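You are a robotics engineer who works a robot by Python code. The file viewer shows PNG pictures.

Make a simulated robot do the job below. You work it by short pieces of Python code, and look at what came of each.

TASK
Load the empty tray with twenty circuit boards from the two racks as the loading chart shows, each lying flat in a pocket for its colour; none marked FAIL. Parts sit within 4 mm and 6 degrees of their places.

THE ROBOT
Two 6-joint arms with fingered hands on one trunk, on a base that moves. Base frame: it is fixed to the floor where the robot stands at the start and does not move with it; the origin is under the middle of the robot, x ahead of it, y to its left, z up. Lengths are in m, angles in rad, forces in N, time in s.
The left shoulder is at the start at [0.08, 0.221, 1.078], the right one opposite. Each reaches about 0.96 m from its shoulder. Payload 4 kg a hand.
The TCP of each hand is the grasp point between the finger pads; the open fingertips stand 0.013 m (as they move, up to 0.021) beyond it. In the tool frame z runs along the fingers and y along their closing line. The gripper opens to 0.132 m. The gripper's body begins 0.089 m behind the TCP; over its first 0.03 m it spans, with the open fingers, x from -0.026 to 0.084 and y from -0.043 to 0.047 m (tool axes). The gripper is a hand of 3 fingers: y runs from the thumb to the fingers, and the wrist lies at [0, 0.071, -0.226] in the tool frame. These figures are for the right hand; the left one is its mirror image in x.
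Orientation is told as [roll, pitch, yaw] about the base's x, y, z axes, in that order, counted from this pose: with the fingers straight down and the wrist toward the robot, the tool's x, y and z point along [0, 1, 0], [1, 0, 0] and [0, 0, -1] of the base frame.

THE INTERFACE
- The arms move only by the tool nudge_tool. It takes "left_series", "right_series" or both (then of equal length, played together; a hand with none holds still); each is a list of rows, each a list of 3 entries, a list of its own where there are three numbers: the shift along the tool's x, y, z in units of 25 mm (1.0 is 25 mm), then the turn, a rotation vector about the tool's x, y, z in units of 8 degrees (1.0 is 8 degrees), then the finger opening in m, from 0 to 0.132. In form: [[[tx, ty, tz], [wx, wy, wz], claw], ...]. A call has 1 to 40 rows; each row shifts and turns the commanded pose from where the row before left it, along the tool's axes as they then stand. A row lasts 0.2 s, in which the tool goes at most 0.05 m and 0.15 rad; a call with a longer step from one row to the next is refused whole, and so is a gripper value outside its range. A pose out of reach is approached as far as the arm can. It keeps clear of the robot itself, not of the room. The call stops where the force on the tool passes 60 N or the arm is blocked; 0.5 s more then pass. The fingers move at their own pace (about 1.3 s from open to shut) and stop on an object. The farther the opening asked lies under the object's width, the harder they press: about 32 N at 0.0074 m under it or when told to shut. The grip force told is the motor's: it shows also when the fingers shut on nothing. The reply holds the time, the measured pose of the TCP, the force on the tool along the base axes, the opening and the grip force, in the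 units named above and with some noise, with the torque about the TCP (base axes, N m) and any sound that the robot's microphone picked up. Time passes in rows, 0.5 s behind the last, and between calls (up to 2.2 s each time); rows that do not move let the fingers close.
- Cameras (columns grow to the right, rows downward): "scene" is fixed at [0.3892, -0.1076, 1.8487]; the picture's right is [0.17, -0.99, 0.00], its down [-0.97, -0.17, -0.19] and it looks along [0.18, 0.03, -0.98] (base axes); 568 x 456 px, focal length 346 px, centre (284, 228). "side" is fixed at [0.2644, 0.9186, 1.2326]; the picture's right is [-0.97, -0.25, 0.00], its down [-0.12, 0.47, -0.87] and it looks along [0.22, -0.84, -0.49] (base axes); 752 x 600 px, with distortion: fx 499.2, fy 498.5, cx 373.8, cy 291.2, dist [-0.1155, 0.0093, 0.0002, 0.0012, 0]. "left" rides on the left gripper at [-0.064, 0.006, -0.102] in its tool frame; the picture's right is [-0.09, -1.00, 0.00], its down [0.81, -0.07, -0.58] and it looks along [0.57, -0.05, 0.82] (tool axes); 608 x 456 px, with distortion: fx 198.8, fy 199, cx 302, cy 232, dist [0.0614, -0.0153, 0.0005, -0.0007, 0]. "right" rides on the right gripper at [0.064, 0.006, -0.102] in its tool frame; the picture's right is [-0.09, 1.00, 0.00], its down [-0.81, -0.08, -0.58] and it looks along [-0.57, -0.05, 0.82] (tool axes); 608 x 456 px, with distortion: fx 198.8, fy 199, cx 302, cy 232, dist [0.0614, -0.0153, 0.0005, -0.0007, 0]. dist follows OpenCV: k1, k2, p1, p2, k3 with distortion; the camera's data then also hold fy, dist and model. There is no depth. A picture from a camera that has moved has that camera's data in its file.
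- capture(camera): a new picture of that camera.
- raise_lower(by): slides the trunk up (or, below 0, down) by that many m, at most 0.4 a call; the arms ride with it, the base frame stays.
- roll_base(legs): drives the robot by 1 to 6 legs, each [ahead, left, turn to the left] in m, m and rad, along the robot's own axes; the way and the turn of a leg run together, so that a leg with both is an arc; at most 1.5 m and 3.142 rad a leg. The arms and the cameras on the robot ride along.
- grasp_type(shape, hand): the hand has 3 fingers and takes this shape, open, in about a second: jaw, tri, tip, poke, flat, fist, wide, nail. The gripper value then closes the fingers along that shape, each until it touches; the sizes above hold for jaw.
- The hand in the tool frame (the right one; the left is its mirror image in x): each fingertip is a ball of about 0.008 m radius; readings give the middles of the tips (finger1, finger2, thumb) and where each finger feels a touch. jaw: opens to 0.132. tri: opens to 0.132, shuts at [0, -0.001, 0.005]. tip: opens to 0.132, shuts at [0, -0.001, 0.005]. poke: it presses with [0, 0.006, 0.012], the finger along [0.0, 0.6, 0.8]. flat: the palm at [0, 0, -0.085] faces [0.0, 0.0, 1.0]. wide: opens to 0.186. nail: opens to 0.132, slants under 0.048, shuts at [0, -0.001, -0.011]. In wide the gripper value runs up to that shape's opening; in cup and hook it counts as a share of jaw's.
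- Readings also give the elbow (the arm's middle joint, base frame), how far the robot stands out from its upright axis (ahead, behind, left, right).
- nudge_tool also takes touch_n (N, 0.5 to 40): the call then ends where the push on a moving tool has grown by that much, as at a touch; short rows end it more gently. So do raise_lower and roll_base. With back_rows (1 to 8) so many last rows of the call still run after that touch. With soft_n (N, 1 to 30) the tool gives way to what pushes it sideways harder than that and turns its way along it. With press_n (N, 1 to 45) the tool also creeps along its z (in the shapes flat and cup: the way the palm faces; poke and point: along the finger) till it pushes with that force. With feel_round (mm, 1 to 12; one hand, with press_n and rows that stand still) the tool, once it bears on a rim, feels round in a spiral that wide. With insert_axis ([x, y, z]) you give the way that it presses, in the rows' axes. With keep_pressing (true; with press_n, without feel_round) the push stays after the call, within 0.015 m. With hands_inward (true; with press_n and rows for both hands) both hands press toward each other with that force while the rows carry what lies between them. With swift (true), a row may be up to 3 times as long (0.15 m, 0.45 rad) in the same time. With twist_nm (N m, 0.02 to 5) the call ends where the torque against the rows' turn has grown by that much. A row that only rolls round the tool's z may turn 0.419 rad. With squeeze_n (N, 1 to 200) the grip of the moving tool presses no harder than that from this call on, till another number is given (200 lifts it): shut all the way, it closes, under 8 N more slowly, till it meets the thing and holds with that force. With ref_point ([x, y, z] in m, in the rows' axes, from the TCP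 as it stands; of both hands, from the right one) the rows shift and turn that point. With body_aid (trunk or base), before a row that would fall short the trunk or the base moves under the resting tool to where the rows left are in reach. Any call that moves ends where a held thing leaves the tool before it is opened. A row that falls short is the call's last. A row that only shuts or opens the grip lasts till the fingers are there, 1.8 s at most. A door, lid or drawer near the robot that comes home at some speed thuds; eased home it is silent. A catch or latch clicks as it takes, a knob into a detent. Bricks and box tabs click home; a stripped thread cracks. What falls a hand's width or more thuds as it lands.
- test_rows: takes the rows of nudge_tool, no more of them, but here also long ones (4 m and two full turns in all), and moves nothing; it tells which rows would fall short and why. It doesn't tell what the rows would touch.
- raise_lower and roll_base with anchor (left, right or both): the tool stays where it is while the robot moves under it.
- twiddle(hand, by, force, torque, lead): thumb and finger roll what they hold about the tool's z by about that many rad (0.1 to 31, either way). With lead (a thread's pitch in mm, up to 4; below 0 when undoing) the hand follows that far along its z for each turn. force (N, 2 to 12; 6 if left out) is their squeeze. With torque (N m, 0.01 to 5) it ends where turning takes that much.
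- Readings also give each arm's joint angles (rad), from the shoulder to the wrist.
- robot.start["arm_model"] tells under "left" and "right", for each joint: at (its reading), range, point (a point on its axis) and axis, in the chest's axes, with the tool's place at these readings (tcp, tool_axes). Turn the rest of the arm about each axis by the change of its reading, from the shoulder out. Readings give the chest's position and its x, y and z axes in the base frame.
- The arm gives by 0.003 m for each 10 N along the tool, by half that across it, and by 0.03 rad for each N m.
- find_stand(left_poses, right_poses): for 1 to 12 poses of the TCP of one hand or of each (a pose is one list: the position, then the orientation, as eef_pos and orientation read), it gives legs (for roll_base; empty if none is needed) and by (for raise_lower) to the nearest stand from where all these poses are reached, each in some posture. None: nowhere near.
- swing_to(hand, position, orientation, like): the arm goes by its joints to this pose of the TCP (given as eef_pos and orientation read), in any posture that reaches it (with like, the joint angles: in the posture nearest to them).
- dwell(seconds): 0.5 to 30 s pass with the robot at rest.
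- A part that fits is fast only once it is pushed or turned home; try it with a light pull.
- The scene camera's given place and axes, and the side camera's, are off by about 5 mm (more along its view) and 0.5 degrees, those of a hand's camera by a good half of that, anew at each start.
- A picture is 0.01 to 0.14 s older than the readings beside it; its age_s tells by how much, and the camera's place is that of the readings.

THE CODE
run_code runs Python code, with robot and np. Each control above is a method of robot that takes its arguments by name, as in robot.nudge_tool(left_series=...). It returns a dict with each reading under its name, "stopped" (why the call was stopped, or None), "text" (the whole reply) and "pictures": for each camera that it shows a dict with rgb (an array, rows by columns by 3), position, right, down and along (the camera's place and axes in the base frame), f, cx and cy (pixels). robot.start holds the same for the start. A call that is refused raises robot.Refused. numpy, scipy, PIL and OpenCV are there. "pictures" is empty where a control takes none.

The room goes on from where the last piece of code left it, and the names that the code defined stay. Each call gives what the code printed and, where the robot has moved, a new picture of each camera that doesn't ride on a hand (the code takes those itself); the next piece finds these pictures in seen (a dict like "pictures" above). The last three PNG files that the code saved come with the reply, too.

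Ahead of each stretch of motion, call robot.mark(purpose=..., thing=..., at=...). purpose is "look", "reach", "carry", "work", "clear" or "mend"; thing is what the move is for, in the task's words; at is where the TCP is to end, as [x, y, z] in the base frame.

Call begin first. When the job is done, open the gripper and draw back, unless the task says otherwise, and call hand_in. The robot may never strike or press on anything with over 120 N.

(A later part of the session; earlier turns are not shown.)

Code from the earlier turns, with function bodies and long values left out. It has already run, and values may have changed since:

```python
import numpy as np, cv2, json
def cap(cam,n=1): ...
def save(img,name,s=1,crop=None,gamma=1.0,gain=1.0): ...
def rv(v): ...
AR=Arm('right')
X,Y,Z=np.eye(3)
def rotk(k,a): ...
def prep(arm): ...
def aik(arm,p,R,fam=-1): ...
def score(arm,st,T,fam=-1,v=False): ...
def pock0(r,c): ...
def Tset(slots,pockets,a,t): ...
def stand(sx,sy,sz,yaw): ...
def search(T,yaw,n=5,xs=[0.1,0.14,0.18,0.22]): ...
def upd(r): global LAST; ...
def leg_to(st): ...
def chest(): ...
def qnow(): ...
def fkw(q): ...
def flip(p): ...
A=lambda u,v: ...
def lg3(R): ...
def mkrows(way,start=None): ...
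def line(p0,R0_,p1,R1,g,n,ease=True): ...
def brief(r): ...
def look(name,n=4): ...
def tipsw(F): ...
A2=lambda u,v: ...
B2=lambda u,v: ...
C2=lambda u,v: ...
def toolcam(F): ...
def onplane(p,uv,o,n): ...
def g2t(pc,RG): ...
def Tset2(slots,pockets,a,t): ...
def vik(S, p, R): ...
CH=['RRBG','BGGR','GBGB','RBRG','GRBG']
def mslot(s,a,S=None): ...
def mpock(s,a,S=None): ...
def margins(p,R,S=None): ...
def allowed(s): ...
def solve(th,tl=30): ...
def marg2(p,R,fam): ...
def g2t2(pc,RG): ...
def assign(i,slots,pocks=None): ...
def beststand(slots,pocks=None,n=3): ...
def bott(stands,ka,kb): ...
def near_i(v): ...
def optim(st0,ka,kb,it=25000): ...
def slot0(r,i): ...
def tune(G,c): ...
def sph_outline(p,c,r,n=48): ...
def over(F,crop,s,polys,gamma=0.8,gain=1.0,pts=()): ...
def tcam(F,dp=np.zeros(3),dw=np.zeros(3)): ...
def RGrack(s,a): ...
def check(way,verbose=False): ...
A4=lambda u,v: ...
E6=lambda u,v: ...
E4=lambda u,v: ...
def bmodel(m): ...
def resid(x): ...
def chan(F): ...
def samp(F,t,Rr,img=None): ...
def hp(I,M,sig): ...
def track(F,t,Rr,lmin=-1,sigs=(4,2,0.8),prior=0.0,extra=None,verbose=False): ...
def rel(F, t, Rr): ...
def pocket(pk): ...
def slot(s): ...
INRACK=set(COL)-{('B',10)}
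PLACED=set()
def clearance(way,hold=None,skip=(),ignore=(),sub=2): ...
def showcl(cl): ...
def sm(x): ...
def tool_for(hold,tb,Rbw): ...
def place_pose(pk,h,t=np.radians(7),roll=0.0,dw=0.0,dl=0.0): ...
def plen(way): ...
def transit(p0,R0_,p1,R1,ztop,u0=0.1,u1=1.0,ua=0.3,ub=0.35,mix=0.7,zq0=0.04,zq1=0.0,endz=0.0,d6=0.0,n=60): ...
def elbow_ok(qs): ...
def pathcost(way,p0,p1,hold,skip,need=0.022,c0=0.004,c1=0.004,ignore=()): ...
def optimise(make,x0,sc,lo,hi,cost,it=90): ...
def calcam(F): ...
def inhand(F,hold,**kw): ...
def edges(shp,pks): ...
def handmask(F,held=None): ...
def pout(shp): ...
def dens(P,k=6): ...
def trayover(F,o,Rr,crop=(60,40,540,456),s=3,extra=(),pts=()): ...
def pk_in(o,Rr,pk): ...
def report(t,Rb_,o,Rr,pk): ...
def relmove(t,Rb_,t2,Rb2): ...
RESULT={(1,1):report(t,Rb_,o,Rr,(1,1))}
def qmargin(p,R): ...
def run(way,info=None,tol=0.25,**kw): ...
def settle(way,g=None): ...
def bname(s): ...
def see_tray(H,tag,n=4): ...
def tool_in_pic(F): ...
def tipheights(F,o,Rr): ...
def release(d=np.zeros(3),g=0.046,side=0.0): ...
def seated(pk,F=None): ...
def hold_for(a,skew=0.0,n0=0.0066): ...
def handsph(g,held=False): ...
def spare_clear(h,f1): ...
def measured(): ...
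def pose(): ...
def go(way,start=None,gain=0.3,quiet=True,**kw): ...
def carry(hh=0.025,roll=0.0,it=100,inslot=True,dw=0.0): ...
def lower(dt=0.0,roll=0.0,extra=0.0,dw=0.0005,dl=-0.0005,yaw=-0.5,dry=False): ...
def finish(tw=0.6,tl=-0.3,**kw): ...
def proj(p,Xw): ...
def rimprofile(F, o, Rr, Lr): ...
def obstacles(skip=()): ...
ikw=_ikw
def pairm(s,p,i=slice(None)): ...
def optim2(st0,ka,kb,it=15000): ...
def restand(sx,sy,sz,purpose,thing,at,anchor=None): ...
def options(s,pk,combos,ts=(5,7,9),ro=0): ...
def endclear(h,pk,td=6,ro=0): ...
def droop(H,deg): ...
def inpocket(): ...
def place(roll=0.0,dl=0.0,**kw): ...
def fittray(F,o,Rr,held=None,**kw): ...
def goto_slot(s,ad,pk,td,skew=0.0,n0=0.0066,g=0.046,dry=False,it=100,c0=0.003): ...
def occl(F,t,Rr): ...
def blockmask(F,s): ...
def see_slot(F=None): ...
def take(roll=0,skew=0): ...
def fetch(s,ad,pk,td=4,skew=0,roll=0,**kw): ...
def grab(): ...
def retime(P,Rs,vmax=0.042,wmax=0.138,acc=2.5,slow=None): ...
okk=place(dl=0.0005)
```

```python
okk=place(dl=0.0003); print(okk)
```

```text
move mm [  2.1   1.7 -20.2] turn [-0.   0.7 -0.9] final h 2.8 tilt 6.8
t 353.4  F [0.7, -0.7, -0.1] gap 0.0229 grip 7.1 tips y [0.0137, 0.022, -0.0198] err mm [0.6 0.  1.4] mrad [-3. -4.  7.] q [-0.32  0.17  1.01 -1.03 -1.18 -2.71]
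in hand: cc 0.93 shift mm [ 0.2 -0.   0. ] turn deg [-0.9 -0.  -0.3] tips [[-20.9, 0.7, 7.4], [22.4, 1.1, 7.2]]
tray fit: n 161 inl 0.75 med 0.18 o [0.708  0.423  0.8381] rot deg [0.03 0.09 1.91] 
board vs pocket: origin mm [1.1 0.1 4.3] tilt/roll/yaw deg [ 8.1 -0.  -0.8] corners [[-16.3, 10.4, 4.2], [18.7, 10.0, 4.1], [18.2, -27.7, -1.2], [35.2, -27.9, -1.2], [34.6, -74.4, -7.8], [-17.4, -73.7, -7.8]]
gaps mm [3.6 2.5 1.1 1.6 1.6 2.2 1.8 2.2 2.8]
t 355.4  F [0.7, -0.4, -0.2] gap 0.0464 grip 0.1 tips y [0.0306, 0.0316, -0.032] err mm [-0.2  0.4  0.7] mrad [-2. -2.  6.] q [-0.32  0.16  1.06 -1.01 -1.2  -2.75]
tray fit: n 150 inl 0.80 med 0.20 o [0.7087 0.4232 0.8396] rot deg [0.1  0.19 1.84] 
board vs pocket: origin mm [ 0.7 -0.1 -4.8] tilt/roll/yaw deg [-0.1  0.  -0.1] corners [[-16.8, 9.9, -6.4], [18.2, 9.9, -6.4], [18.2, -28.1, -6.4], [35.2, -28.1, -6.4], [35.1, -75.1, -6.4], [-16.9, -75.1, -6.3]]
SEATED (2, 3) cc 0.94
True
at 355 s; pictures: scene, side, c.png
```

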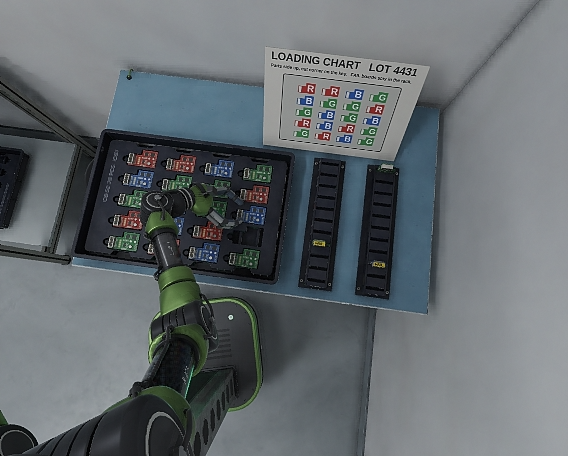

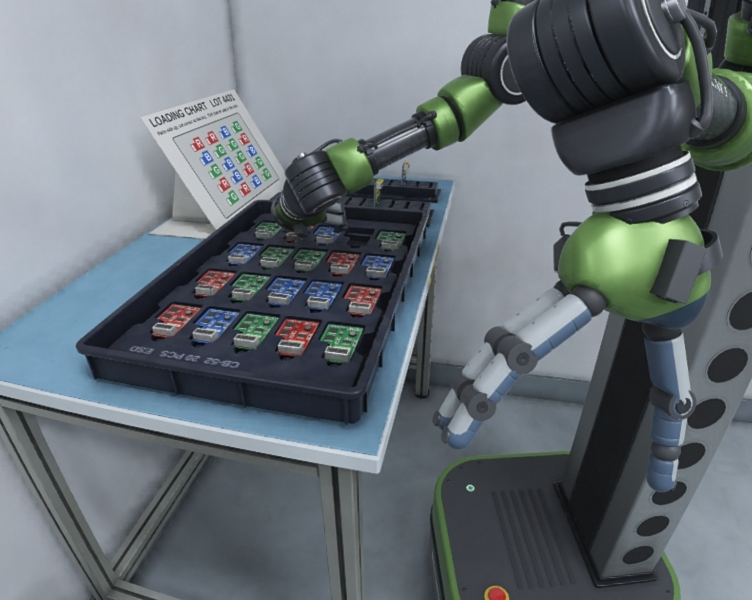

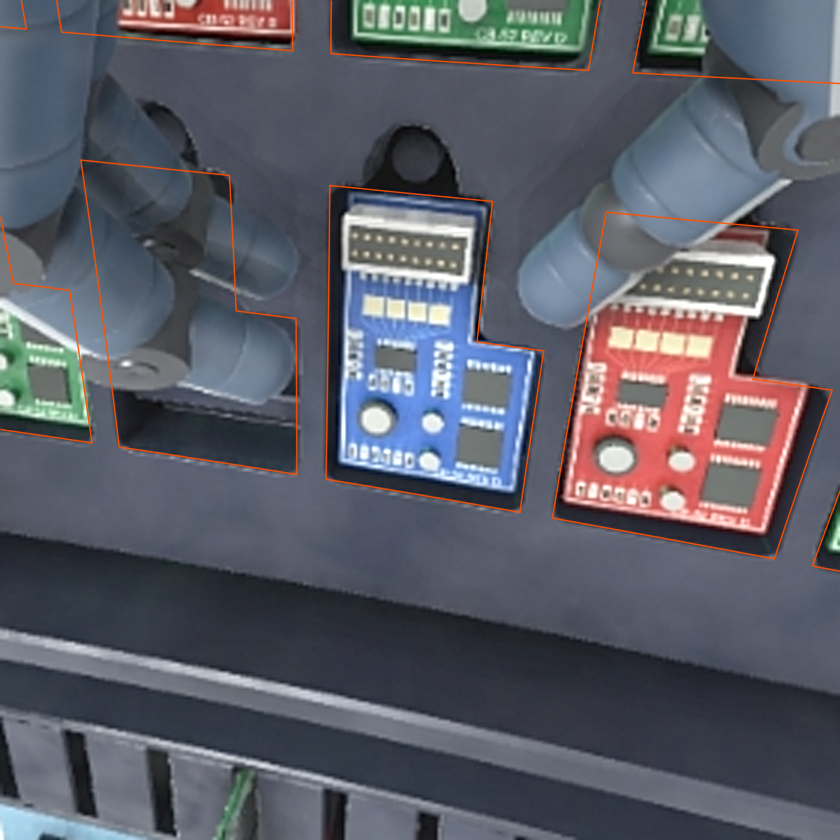

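```python
fetch(('B',0),30,(3,3),td=4,skew=2)
```

```text
plan [ 0.923  0.043  0.344  0.183  0.094 -0.082  0.72   1.   ] {'pen': 0.0, 'm': 0.175, 'dq': 0.19, 'elb': 0.242, 'n': 18, 'len': 0.462, 'cl': '15 22 31 30 21 22 24 36 56 61 64 63 40 23 15 6 5 6'}
t 360.4  F [-0.3, 0.0, 0.4] gap 0.0467 grip 0.1 tips y [0.0306, 0.0316, -0.032] err mm [0.1 0.1 0.1] mrad [ 1. -3.  1.] q [ 0.88  0.56  0.62 -0.62 -0.3  -1.73]
slot ('B', 0) cc 0.95 board off nominal mm [0.8 1.  1.2] | board rel. to grip W,L,N mm [-0.  -1.3 -0.2] deg [-0.3  0.1  0.1]
t 362.6  F [0.0, -0.5, 2.1] gap 0.0244 grip 15.2 tips y [0.0097, 0.0243, -0.0173] err mm [-0.3 -0.1  1. ] mrad [ 0. -2.  3.] q [ 0.88  0.57  0.62 -0.62 -0.3  -1.73]
in hand: cc 0.94 shift mm [-1.6 -0.6  0.3] turn deg [ 0.4 -0.3  1.2] tips [[-21.5, 1.2, 6.4], [21.8, 0.6, 7.5]]
grip tips [[-19.7, 0.7, 5.6], [23.0, -0.2, 6.9]] touch [None, [-0.0101, 0.0183, 0.0048], [-0.0018, -0.0111, 0.0027]] limits 2.5 9.8
plan [0.999 0.065 0.469 0.25  0.569 0.023 0.616] {'pen': 0.0, 'm': 0.177, 'dq': 0.19, 'elb': 0.192, 'n': 20, 'len': 0.571, 'cl': '14 24 48 67 67 65 68 70 69 55 41 32 27 25 24 23 26 31 22 10'}
t 367.9  F [0.5, -0.7, -0.4] gap 0.0228 grip 7.3 tips y [0.0137, 0.0227, -0.0185] err mm [1.  0.2 1.1] mrad [ 3. -3. -3.] q [-0.43 -0.02  1.3  -1.   -1.32 -2.74]
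in hand: cc 0.91 shift mm [-0.9 -1.1  0.1] turn deg [-1.3 -0.3  0. ] tips [[-20.7, -0.1, 6.8], [22.4, 0.8, 8.6]]
tray fit: n 126 inl 0.79 med 0.18 o [0.7083 0.4222 0.8382] rot deg [-0.12  0.26  1.77] 
board vs pocket: origin mm [-0.7 -2.1 24.4] tilt/roll/yaw deg [ 8.6 -0.7 -0. ] corners [[-18.2, 8.0, 24.1], [16.8, 8.0, 24.6], [16.9, -29.6, 18.9], [33.9, -29.6, 19.1], [33.9, -76.1, 12.1], [-18.1, -76.0, 11.5]]
at 368 s; pictures: scene, side, a.png, b.png
```

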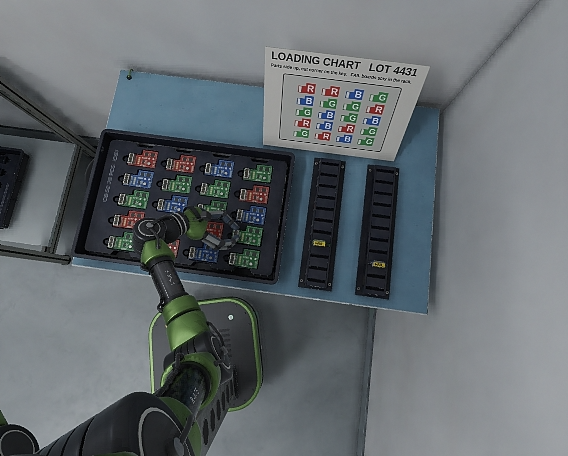

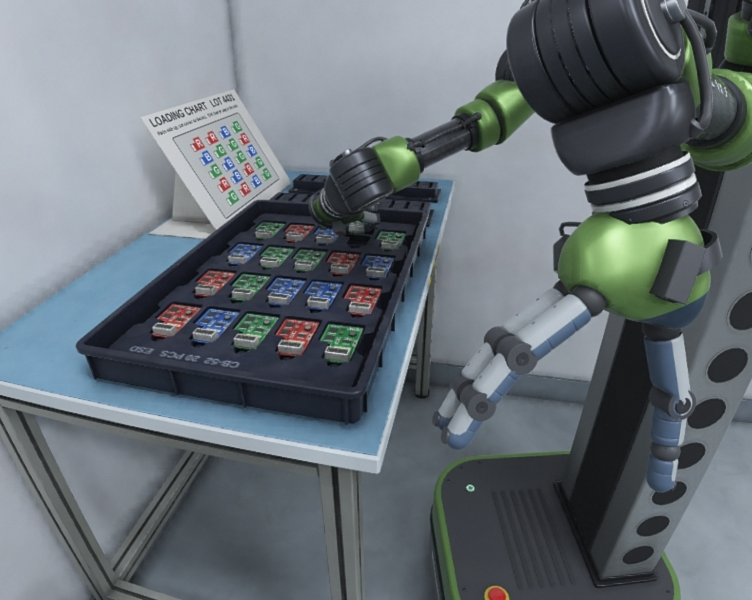

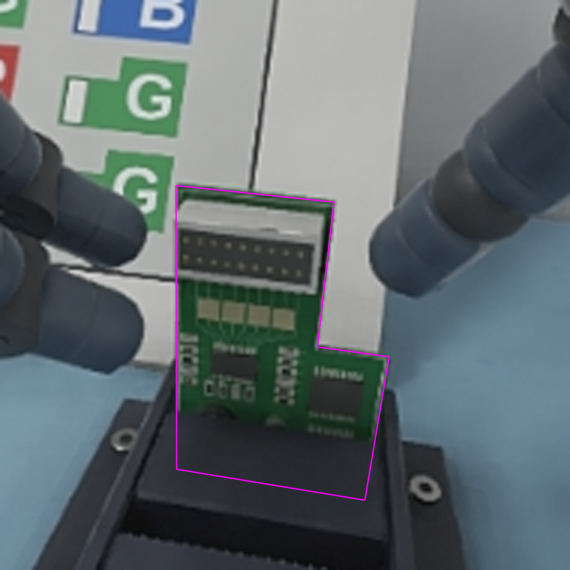

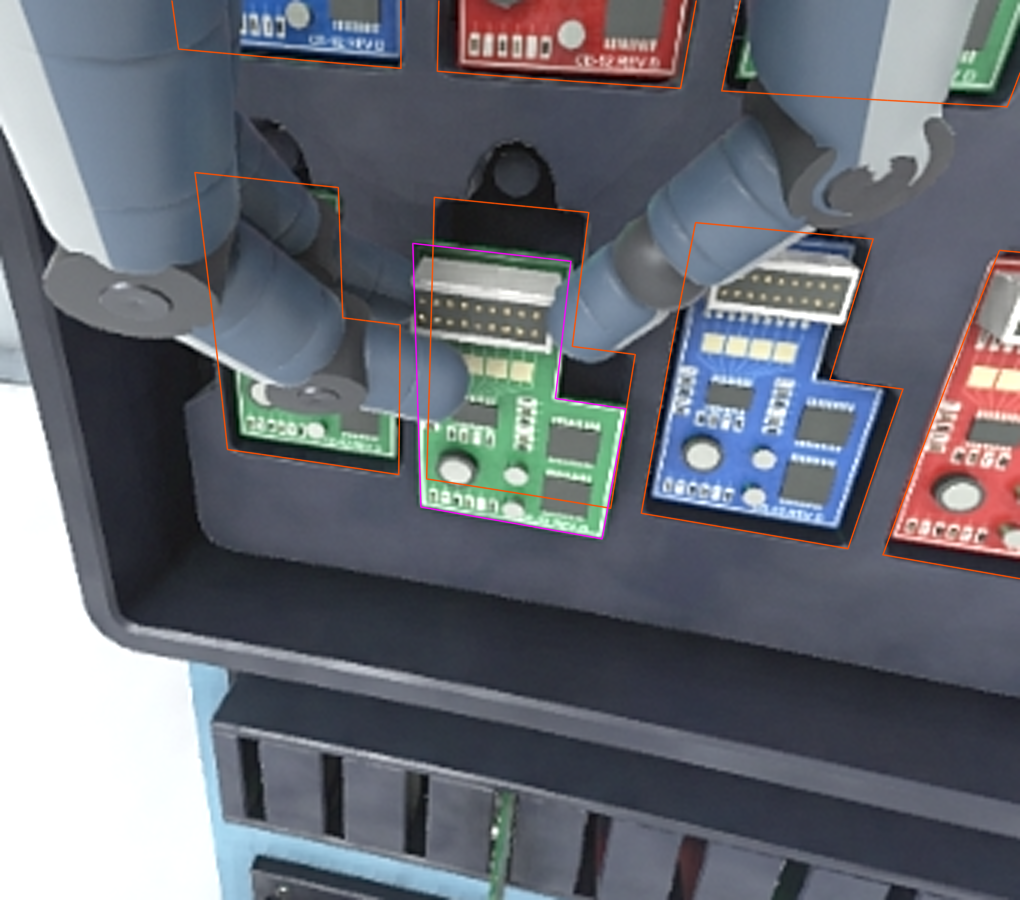

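```python
okk=place(dl=0.0003); print(okk)
```

```text
move mm [  1.4   2.5 -21.2] turn [-0.   0.7 -0.6] final h 3.4 tilt 7.3
t 369.3  F [0.0, 0.4, 0.5] gap 0.0228 grip 7.0 tips y [0.0137, 0.0227, -0.0185] err mm [-0.4 -0.9  0.7] mrad [-0. -2.  0.] q [-0.43  0.03  1.18 -1.01 -1.28 -2.68]
in hand: cc 0.92 shift mm [-0.  -0.4 -0.3] turn deg [-1.6 -0.3  0. ] tips [[-20.6, 0.1, 7.2], [22.5, 1.0, 8.8]]
tray fit: n 138 inl 0.72 med 0.17 o [0.7069 0.4234 0.8373] rot deg [0.05 0.07 1.94] 
board vs pocket: origin mm [ 1.1 -0.2  2.6] tilt/roll/yaw deg [ 6.6 -0.2 -0.7] corners [[-16.3, 10.1, 2.1], [18.7, 9.7, 2.2], [18.3, -28.1, -2.2], [35.2, -28.3, -2.1], [34.7, -75.0, -7.6], [-17.3, -74.3, -7.7]]
gaps mm [3.6 2.6 1.2 1.6 1.5 2.1 2.1 2.6 2.3]
t 371.4  F [0.5, -0.5, -0.1] gap 0.0469 grip 0.1 tips y [0.0301, 0.031, -0.0313] err mm [-0.9 -2.1 -0.6] mrad [-0. -2.  0.] q [-0.43  0.01  1.23 -1.   -1.3  -2.71]
tray fit: n 131 inl 0.79 med 0.18 o [0.7089 0.4221 0.8376] rot deg [-0.07  0.04  1.87] 
board vs pocket: origin mm [ 1.2 -0.8 -5.5] tilt/roll/yaw deg [ 0.2 -0.  -0.4] corners [[-16.2, 9.3, -7.1], [18.8, 9.1, -7.1], [18.5, -28.9, -7.2], [35.5, -29.0, -7.2], [35.2, -76.0, -7.3], [-16.8, -75.7, -7.4]]
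SEATED (3, 3) cc 0.94
True
at 371 s; pictures: scene, side, c.png
```

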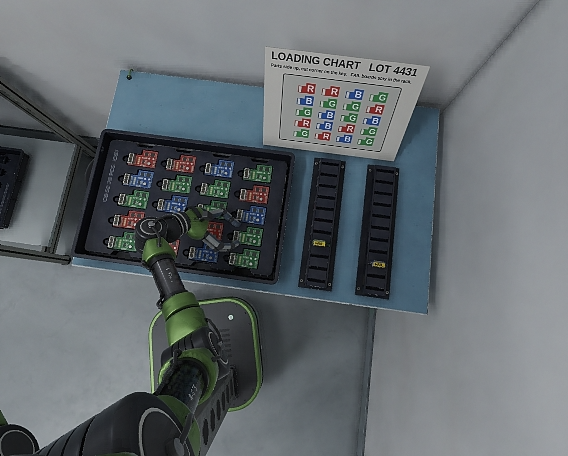

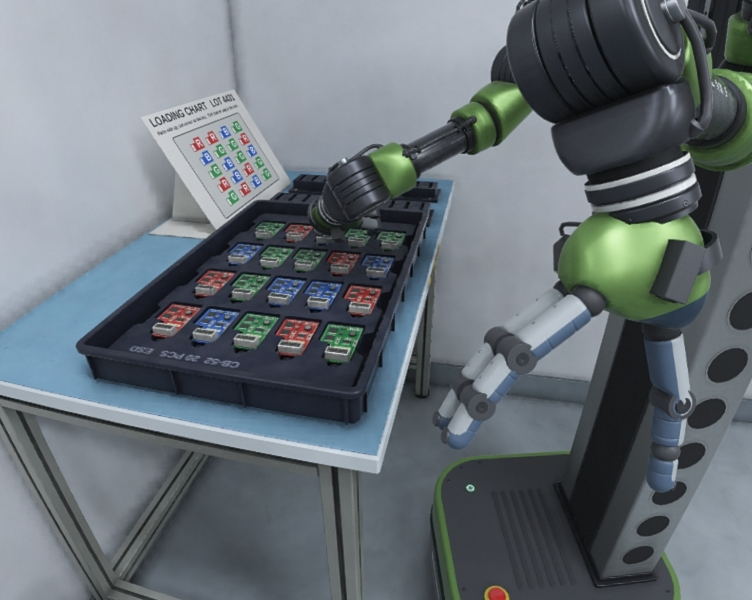

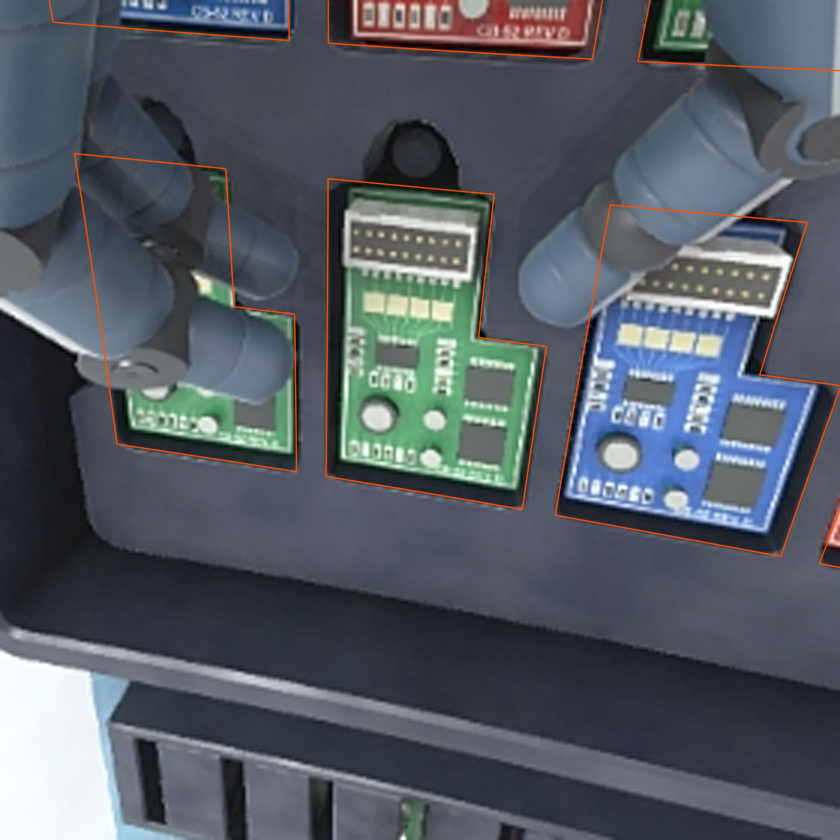

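```python
p,R=pose(); print(p.round(3),qnow().round(2))
S=seen['scene']
def pj(P): 
    d=np.atleast_2d(P)-np.array(S['position']); z=d@np.array(S['along']); return np.c_[S['cx']+S['f']*(d@np.array(S['right']))/z,S['cy']+S['f']*(d@np.array(S['down']))/z]
for tgt in ((0.40,-0.08,1.02),(0.36,-0.10,1.00),(0.40,-0.18,1.02),(0.36,-0.16,1.0),(0.42,-0.22,1.03)):
    for yaw in (0,15,30,45):
        R1=rv(Z*np.radians(yaw))@R; q=ikw(np.array(tgt),R1)
        if q is None: print(tgt,yaw,None); continue
        t,_,J=fkw(q); print(tgt,yaw,'m %.2f'%qmargin(np.array(tgt),R1),q.round(2),'px',pj(np.vstack([J[2:],t])).round(0).astype(int).tolist())
```

```text
[0.529 0.057 0.865] [-0.43  0.01  1.23 -1.   -1.3  -2.71]
(0.4, -0.08, 1.02) 0 m -0.06 [-0.32 -0.58  2.17 -0.94 -1.41 -3.06] px [[247, 490], [224, 418], [175, 302], [204, 284], [273, 287]]
(0.4, -0.08, 1.02) 15 m -0.12 [-0.38 -0.72  2.22 -0.93 -1.2  -3.12] px [[264, 524], [237, 447], [181, 327], [205, 302], [273, 287]]
(0.4, -0.08, 1.02) 30 m -0.05 [-0.35 -0.86  2.27 -0.91 -0.91  3.05] px [[271, 570], [245, 481], [194, 350], [211, 320], [273, 287]]
(0.4, -0.08, 1.02) 45 m -0.17 [ 0.25 -0.98  2.28 -0.02 -0.35  1.8 ] px [[155, 639], [182, 526], [212, 369], [221, 335], [273, 287]]
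(0.36, -0.1, 1.0) 0 m 0.07 [-0.38 -0.7   2.16 -0.96 -1.38 -2.93] px [[262, 517], [236, 442], [183, 324], [211, 305], [279, 305]]
(0.36, -0.1, 1.0) 15 m 0.08 [-0.51 -0.83  2.2  -0.98 -1.23 -2.92] px [[291, 543], [256, 465], [190, 349], [212, 323], [279, 305]]
(0.36, -0.1, 1.0) 30 m 0.11 [-0.64 -0.96  2.22 -1.03 -1.06 -2.89] px [[327, 564], [282, 484], [202, 372], [218, 340], [279, 305]]
(0.36, -0.1, 1.0) 45 m -0.51 [ 2.38 -0.98  2.22  0.79 -1.79 -0.39] px [[56, 284], [118, 318], [220, 390], [228, 355], [279, 305]]
(0.4, -0.18, 1.02) 0 m -0.15 [ 0.31 -0.67  2.21 -0.77 -0.89  2.81] px [[175, 526], [197, 443], [225, 311], [251, 293], [315, 294]]
(0.4, -0.18, 1.02) 15 m -0.30 [ 0.55 -0.79  2.25 -0.36 -0.55  2.23] px [[129, 551], [171, 466], [232, 336], [253, 311], [315, 294]]
(0.4, -0.18, 1.02) 30 m -0.20 [ 1.09 -0.84  2.26  0.75 -0.7   0.8 ] px [[59, 501], [132, 444], [245, 359], [259, 328], [315, 294]]
(0.4, -0.18, 1.02) 45 m 0.28 [ 1.58 -0.77  2.24  0.96 -1.31  0.27] px [[58, 415], [135, 398], [264, 378], [269, 343], [315, 294]]
(0.36, -0.16, 1.0) 0 m -0.08 [ 0.11 -0.77  2.18 -0.92 -0.96  3.09] px [[196, 560], [206, 468], [213, 329], [239, 310], [303, 309]]
(0.36, -0.16, 1.0) 15 m -0.29 [ 0.38 -0.89  2.21 -0.71 -0.51  2.67] px [[141, 599], [175, 499], [220, 355], [240, 328], [303, 309]]
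(0.36, -0.16, 1.0) 30 m 0.14 [ 1.45 -0.93  2.21  1.   -0.89  0.34] px [[13, 454], [99, 421], [232, 377], [246, 345], [303, 309]]
(0.36, -0.16, 1.0) 45 m -0.13 [ 2.   -0.82  2.19  0.93 -1.59 -0.05] px [[57, 351], [129, 363], [251, 396], [257, 360], [303, 309]]
(0.42, -0.22, 1.03) 0 m -0.28 [ 0.56 -0.6   2.2  -0.56 -0.79  2.49] px [[156, 496], [192, 423], [247, 304], [271, 286], [334, 288]]
(0.42, -0.22, 1.03) 15 m -0.30 [ 0.81 -0.7   2.24  0.05 -0.6   1.72] px [[116, 502], [169, 435], [254, 330], [273, 305], [334, 288]]
(0.42, -0.22, 1.03) 30 m -0.04 [ 1.2  -0.72  2.25  0.75 -0.86  0.8 ] px [[83, 463], [152, 419], [268, 353], [280, 322], [333, 288]]
(0.42, -0.22, 1.03) 45 m 0.24 [ 1.53 -0.65  2.22  0.93 -1.33  0.39] px [[91, 413], [162, 395], [287, 372], [291, 337], [333, 288]]
at 371 s; pictures: none, as the robot has not moved
```

```python
q0=ikw(p,R); best=None; r2=np.random.default_rng(1)
for k in range(6000):
    q=q0+r2.normal(size=6)*np.array([0.3,0.4,0.4,0.2,0.25,0.1])+np.array([0.1,-0.5,0.6,0,0,0.05])
    t,R1,J=fkw(q); u=pj(np.vstack([J[2:],t]))
    if t[2]<0.97 or t[0]<0.3: continue
    if ((u[:,1]-(258+0.11*(u[:,0]-75)))<np.array([60,45,32,25,18])).any(): continue
    if AR.margin(q).min()<0.22 or elbow_ok([q])<0.135: continue
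    c=np.linalg.norm(t-p)+0.15*np.linalg.norm(lg3(R.T@R1))
    if best is None or c<best[0]: best=(c,q,t,R1,u)
c,q1,p1,R1,u=best; print(q1.round(2),p1.round(3),u.round(0).tolist(),np.degrees(lg3(R1@R.T)).round(0),elbow_ok([q1]))
P=[];Rs=[]
for uu in np.linspace(0,1,60):
    s_=sm((uu-0.06)/0.94); pp,RR,_=fkw(q0+(q1-q0)*s_); pp=p+(p1-p)*s_; pp[2]=p[2]+(p1[2]-p[2])*np.sin(np.pi/2*min(uu/0.7,1)); P.append(pp);Rs.append(RR)
Rs[0]=R; w=retime(P,Rs); n=len(w)
wayF=[(a,b,float(0.046+(0.10-0.046)*np.clip((i-2)/(n-3),0,1))) for i,(a,b) in enumerate(w)]
print(check(wayF,True),elbow_ok([ikw(a,b) for a,b,_ in wayF])); print([(round(float(d*1000)),x) for d,x in clearance(wayF)]); print(robot.test_rows(right_series=mkrows(wayF))['text'])
```

```text
[-0.39 -0.67  2.07 -1.06 -1.35 -2.68] [ 0.371 -0.095  0.976] [[261.0, 509.0], [236.0, 436.0], [186.0, 322.0], [213.0, 303.0], [278.0, 300.0]] [  3. -10.  -5.] 0.17798587202987481
n 9 margins [1.44 0.48 0.5  1.8  0.57 0.12] q5max -1.32 dq 0.17 elbow z 1.153 x 0.228
(np.float64(0.12198849945748824), np.float64(0.16893138863488422)) 0.1504401034491651
[(22, (24, (2, 3))), (35, (24, (3, 3))), (59, (24, (3, 3))), (76, (12, 'rim near')), (82, (12, 'rim near')), (91, (12, 'rim near')), (96, (24, 'rim right')), (95, (24, 'rim right')), (95, (24, 'rim right'))]
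every row is in reach
right fingertips at the last pose, as now bent (base frame): [[0.342, -0.107, 0.985], [0.34, -0.093, 0.966], [0.403, -0.095, 0.971]]
at 371 s; pictures: scene, side
```

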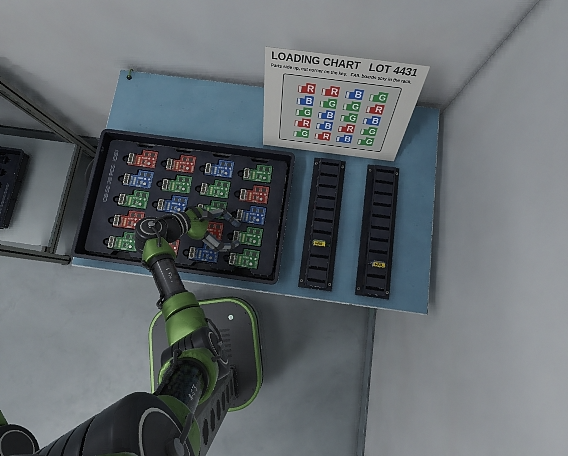

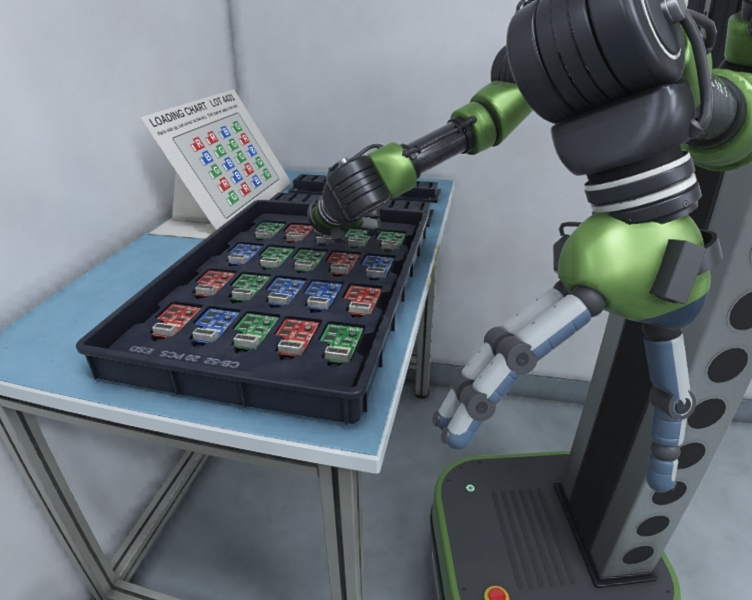

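```python
wayF=[(a,b,float(0.046+(0.132-0.046)*np.clip((i-1)/(n-2),0,1))) for i,(a,b) in enumerate(w)]
print([round(float(d*1000)) for d,x in clearance(wayF)])
robot.mark(purpose='clear',thing='loaded tray of circuit boards',at=p1.round(4).tolist())
run(settle(wayF))
for pk in sorted(RESULT):
    d,Q=RESULT[pk][:2]; print(pk,CH[pk[0]][pk[1]],np.round(d,1),np.degrees(lg3(Q)).round(1))
print(len(PLACED),INRACK)
```

```text
[22, 35, 58, 74, 82, 94, 94, 93, 93]
t 375.0  F [0.4, 0.3, 0.5] gap 0.1318 grip 0.2 tips y [0.0734, 0.0743, -0.0748] err mm [1.  1.9 2.2] mrad [-1. -1. -0.] q [-0.4  -0.67  2.07 -1.06 -1.36 -2.68]
(0, 0) R [ 0.1  0.5 -6.5] [-0.5  0.2  0.2]
(0, 1) R [-0.8 -0.5 -5. ] [0.  0.2 1.7]
(0, 2) B [ 0.8 -0.3 -4.7] [0.2 0.1 0.8]
(0, 3) G [ 0.9 -0.1 -4.9] [ 0.1 -0.1  1.5]
(1, 0) B [-0.3 -0.5 -4.6] [ 0.3 -0.1  0.1]
(1, 1) G [-1.5 -1.4 -5. ] [ 0.1 -0.1  1.7]
(1, 2) G [ 0.9  0.8 -4.8] [ 0.2  0.  -0. ]
(1, 3) R [-1.2 -0.5 -5.3] [ 0.1 -0.1  1.4]
(2, 0) G [ 0.9 -0.5 -4.6] [ 0.2 -0.1 -0.1]
(2, 1) B [ 0.4  0.2 -5. ] [0.1 0.1 0.2]
(2, 2) G [ 1.2 -0.  -4.9] [ 0.1 -0.2  0.2]
(2, 3) B [ 0.7 -0.1 -4.8] [-0.1  0.  -0.1]
(3, 0) R [ 0.6  0.5 -4.1] [0.3 0.2 1.6]
(3, 1) B [ 0.9 -0.7 -5.7] [-0.3 -0.   0.6]
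(3, 2) R [-0.  -0.9 -4.6] [ 0.1 -0.3  1.2]
(3, 3) G [ 1.2 -0.8 -5.5] [ 0.2 -0.  -0.4]
(4, 0) G [-0.1  0.5 -6. ] [-0.3 -0.3  0.9]
(4, 1) R [-0.8  0.2 -5.5] [-0.1 -0.1  0.1]
(4, 2) B [ 1.1 -0.7 -5. ] [ 0.1 -0.1  0. ]
(4, 3) G [-0.2 -0.2 -5.6] [-0.  -0.4 -0.5]
20 {('B', 8), ('A', 7)}
at 375 s; pictures: scene, side
```

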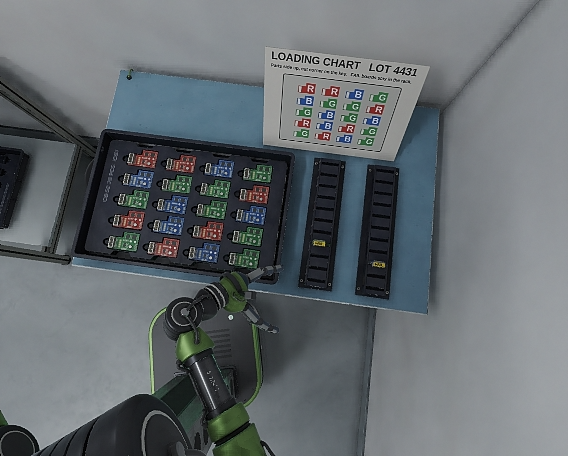

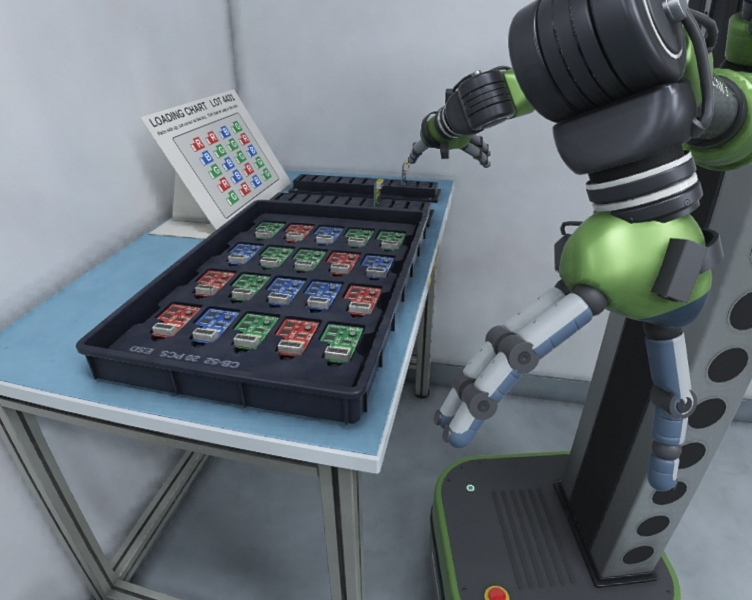

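```python
A=cap('scene',8); B=cap('side',8)
save(A['rgb'],'a.png',3.4,(65,40,445,315),gamma=0.8)
save(B['rgb'],'b.png',3.2,(65,150,465,440),gamma=0.85)
s0=robot.start['pictures']['scene']['rgb'].astype(np.float32); s1=A['rgb']
s0=s0*(s1[60:300,300:440].mean()/s0[60:300,300:440].mean())
save(np.abs(cv2.GaussianBlur(s1,(0,0),0.7)-cv2.GaussianBlur(s0,(0,0),0.7))*3,'c.png',2.5,(0,40,445,315))
```

```text
at 375 s; pictures: a.png, b.png, c.png
```

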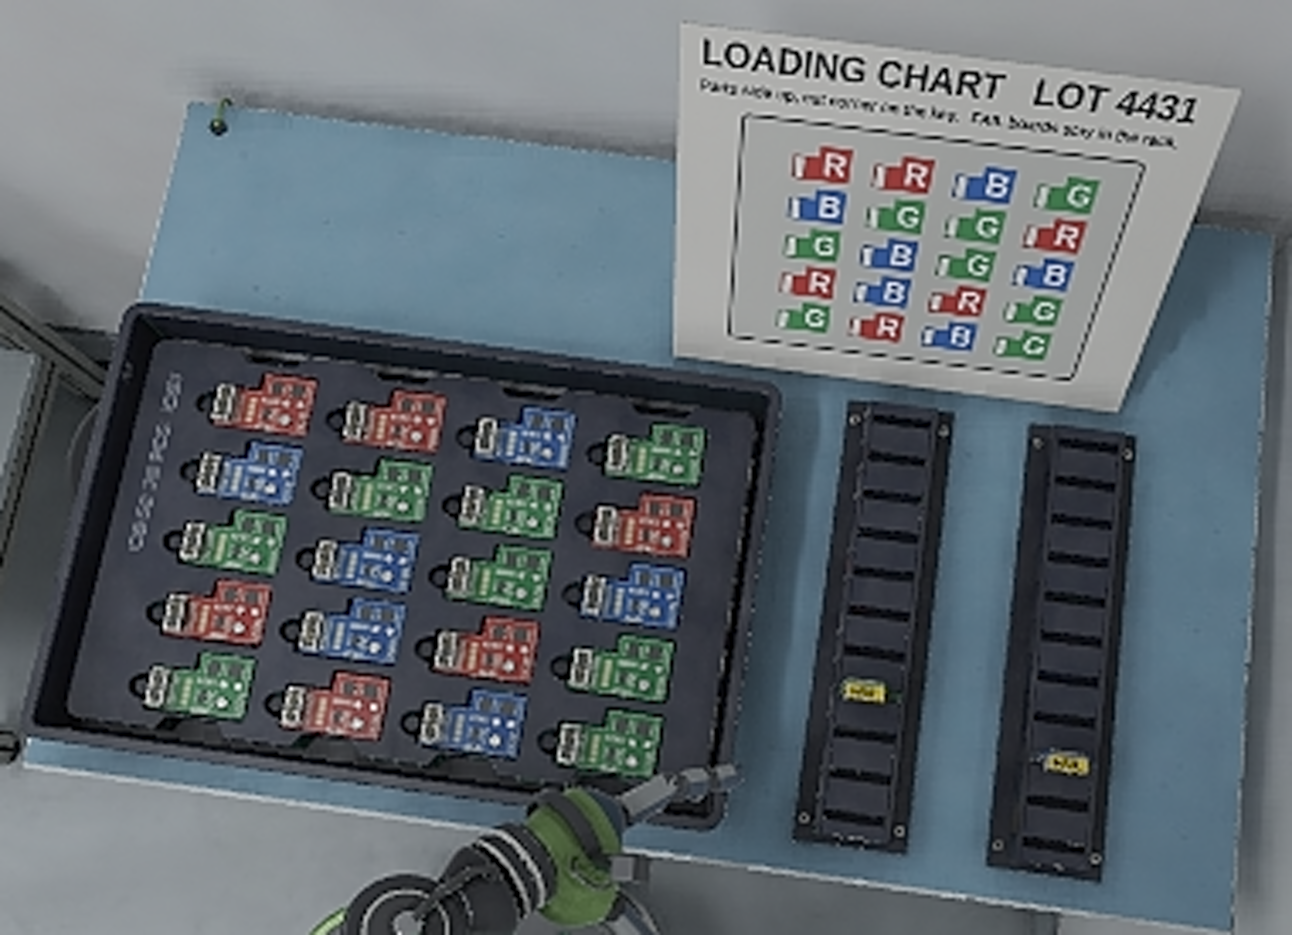

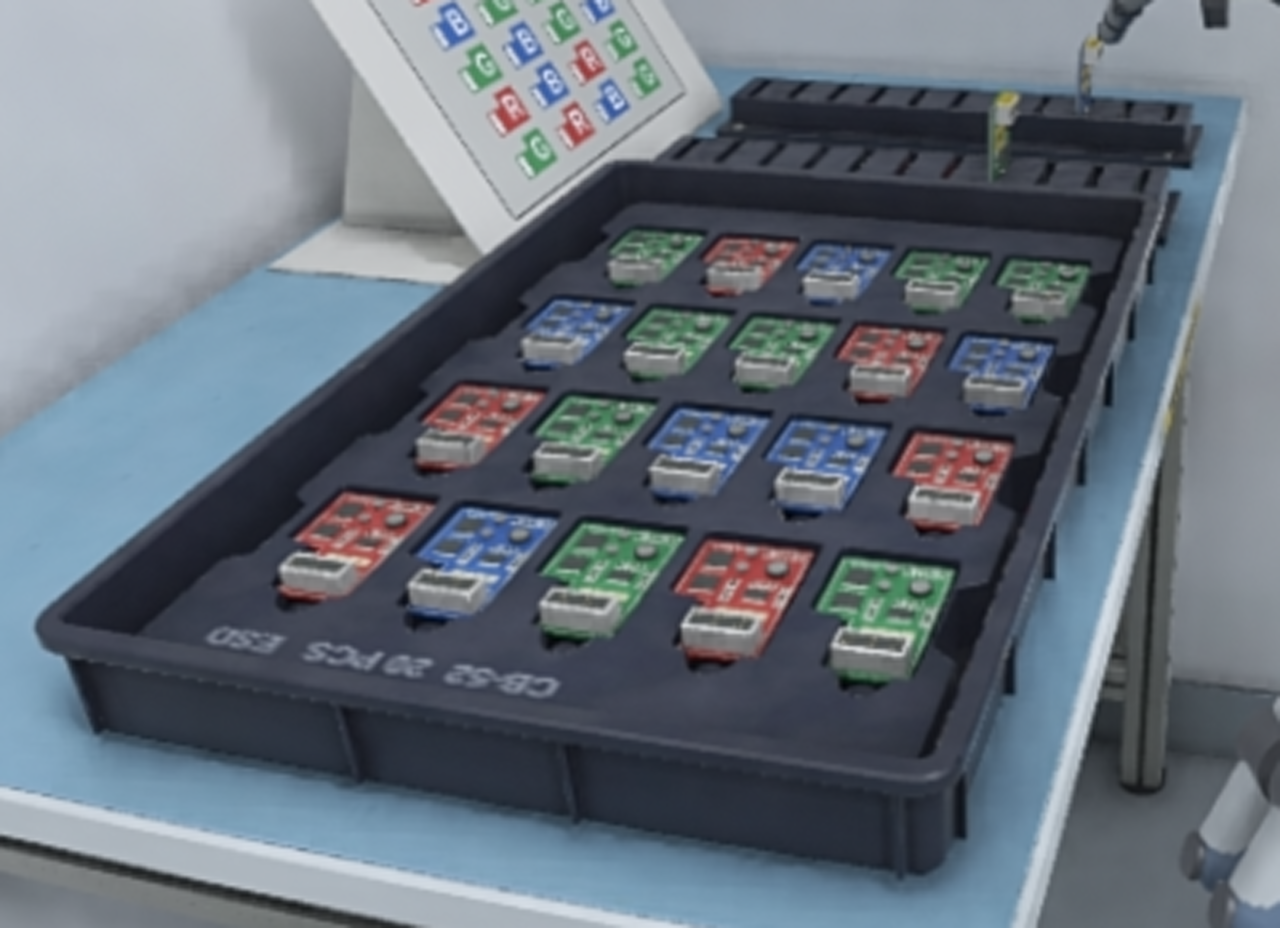

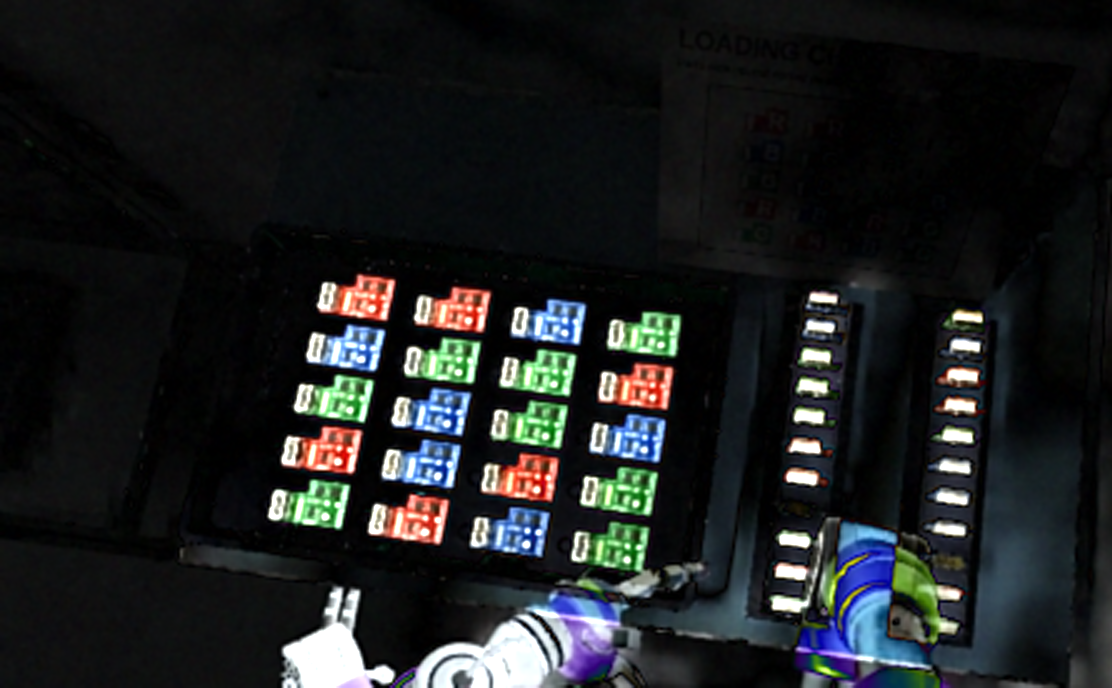

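Request:
hand_in()

```text
Handed in.
```

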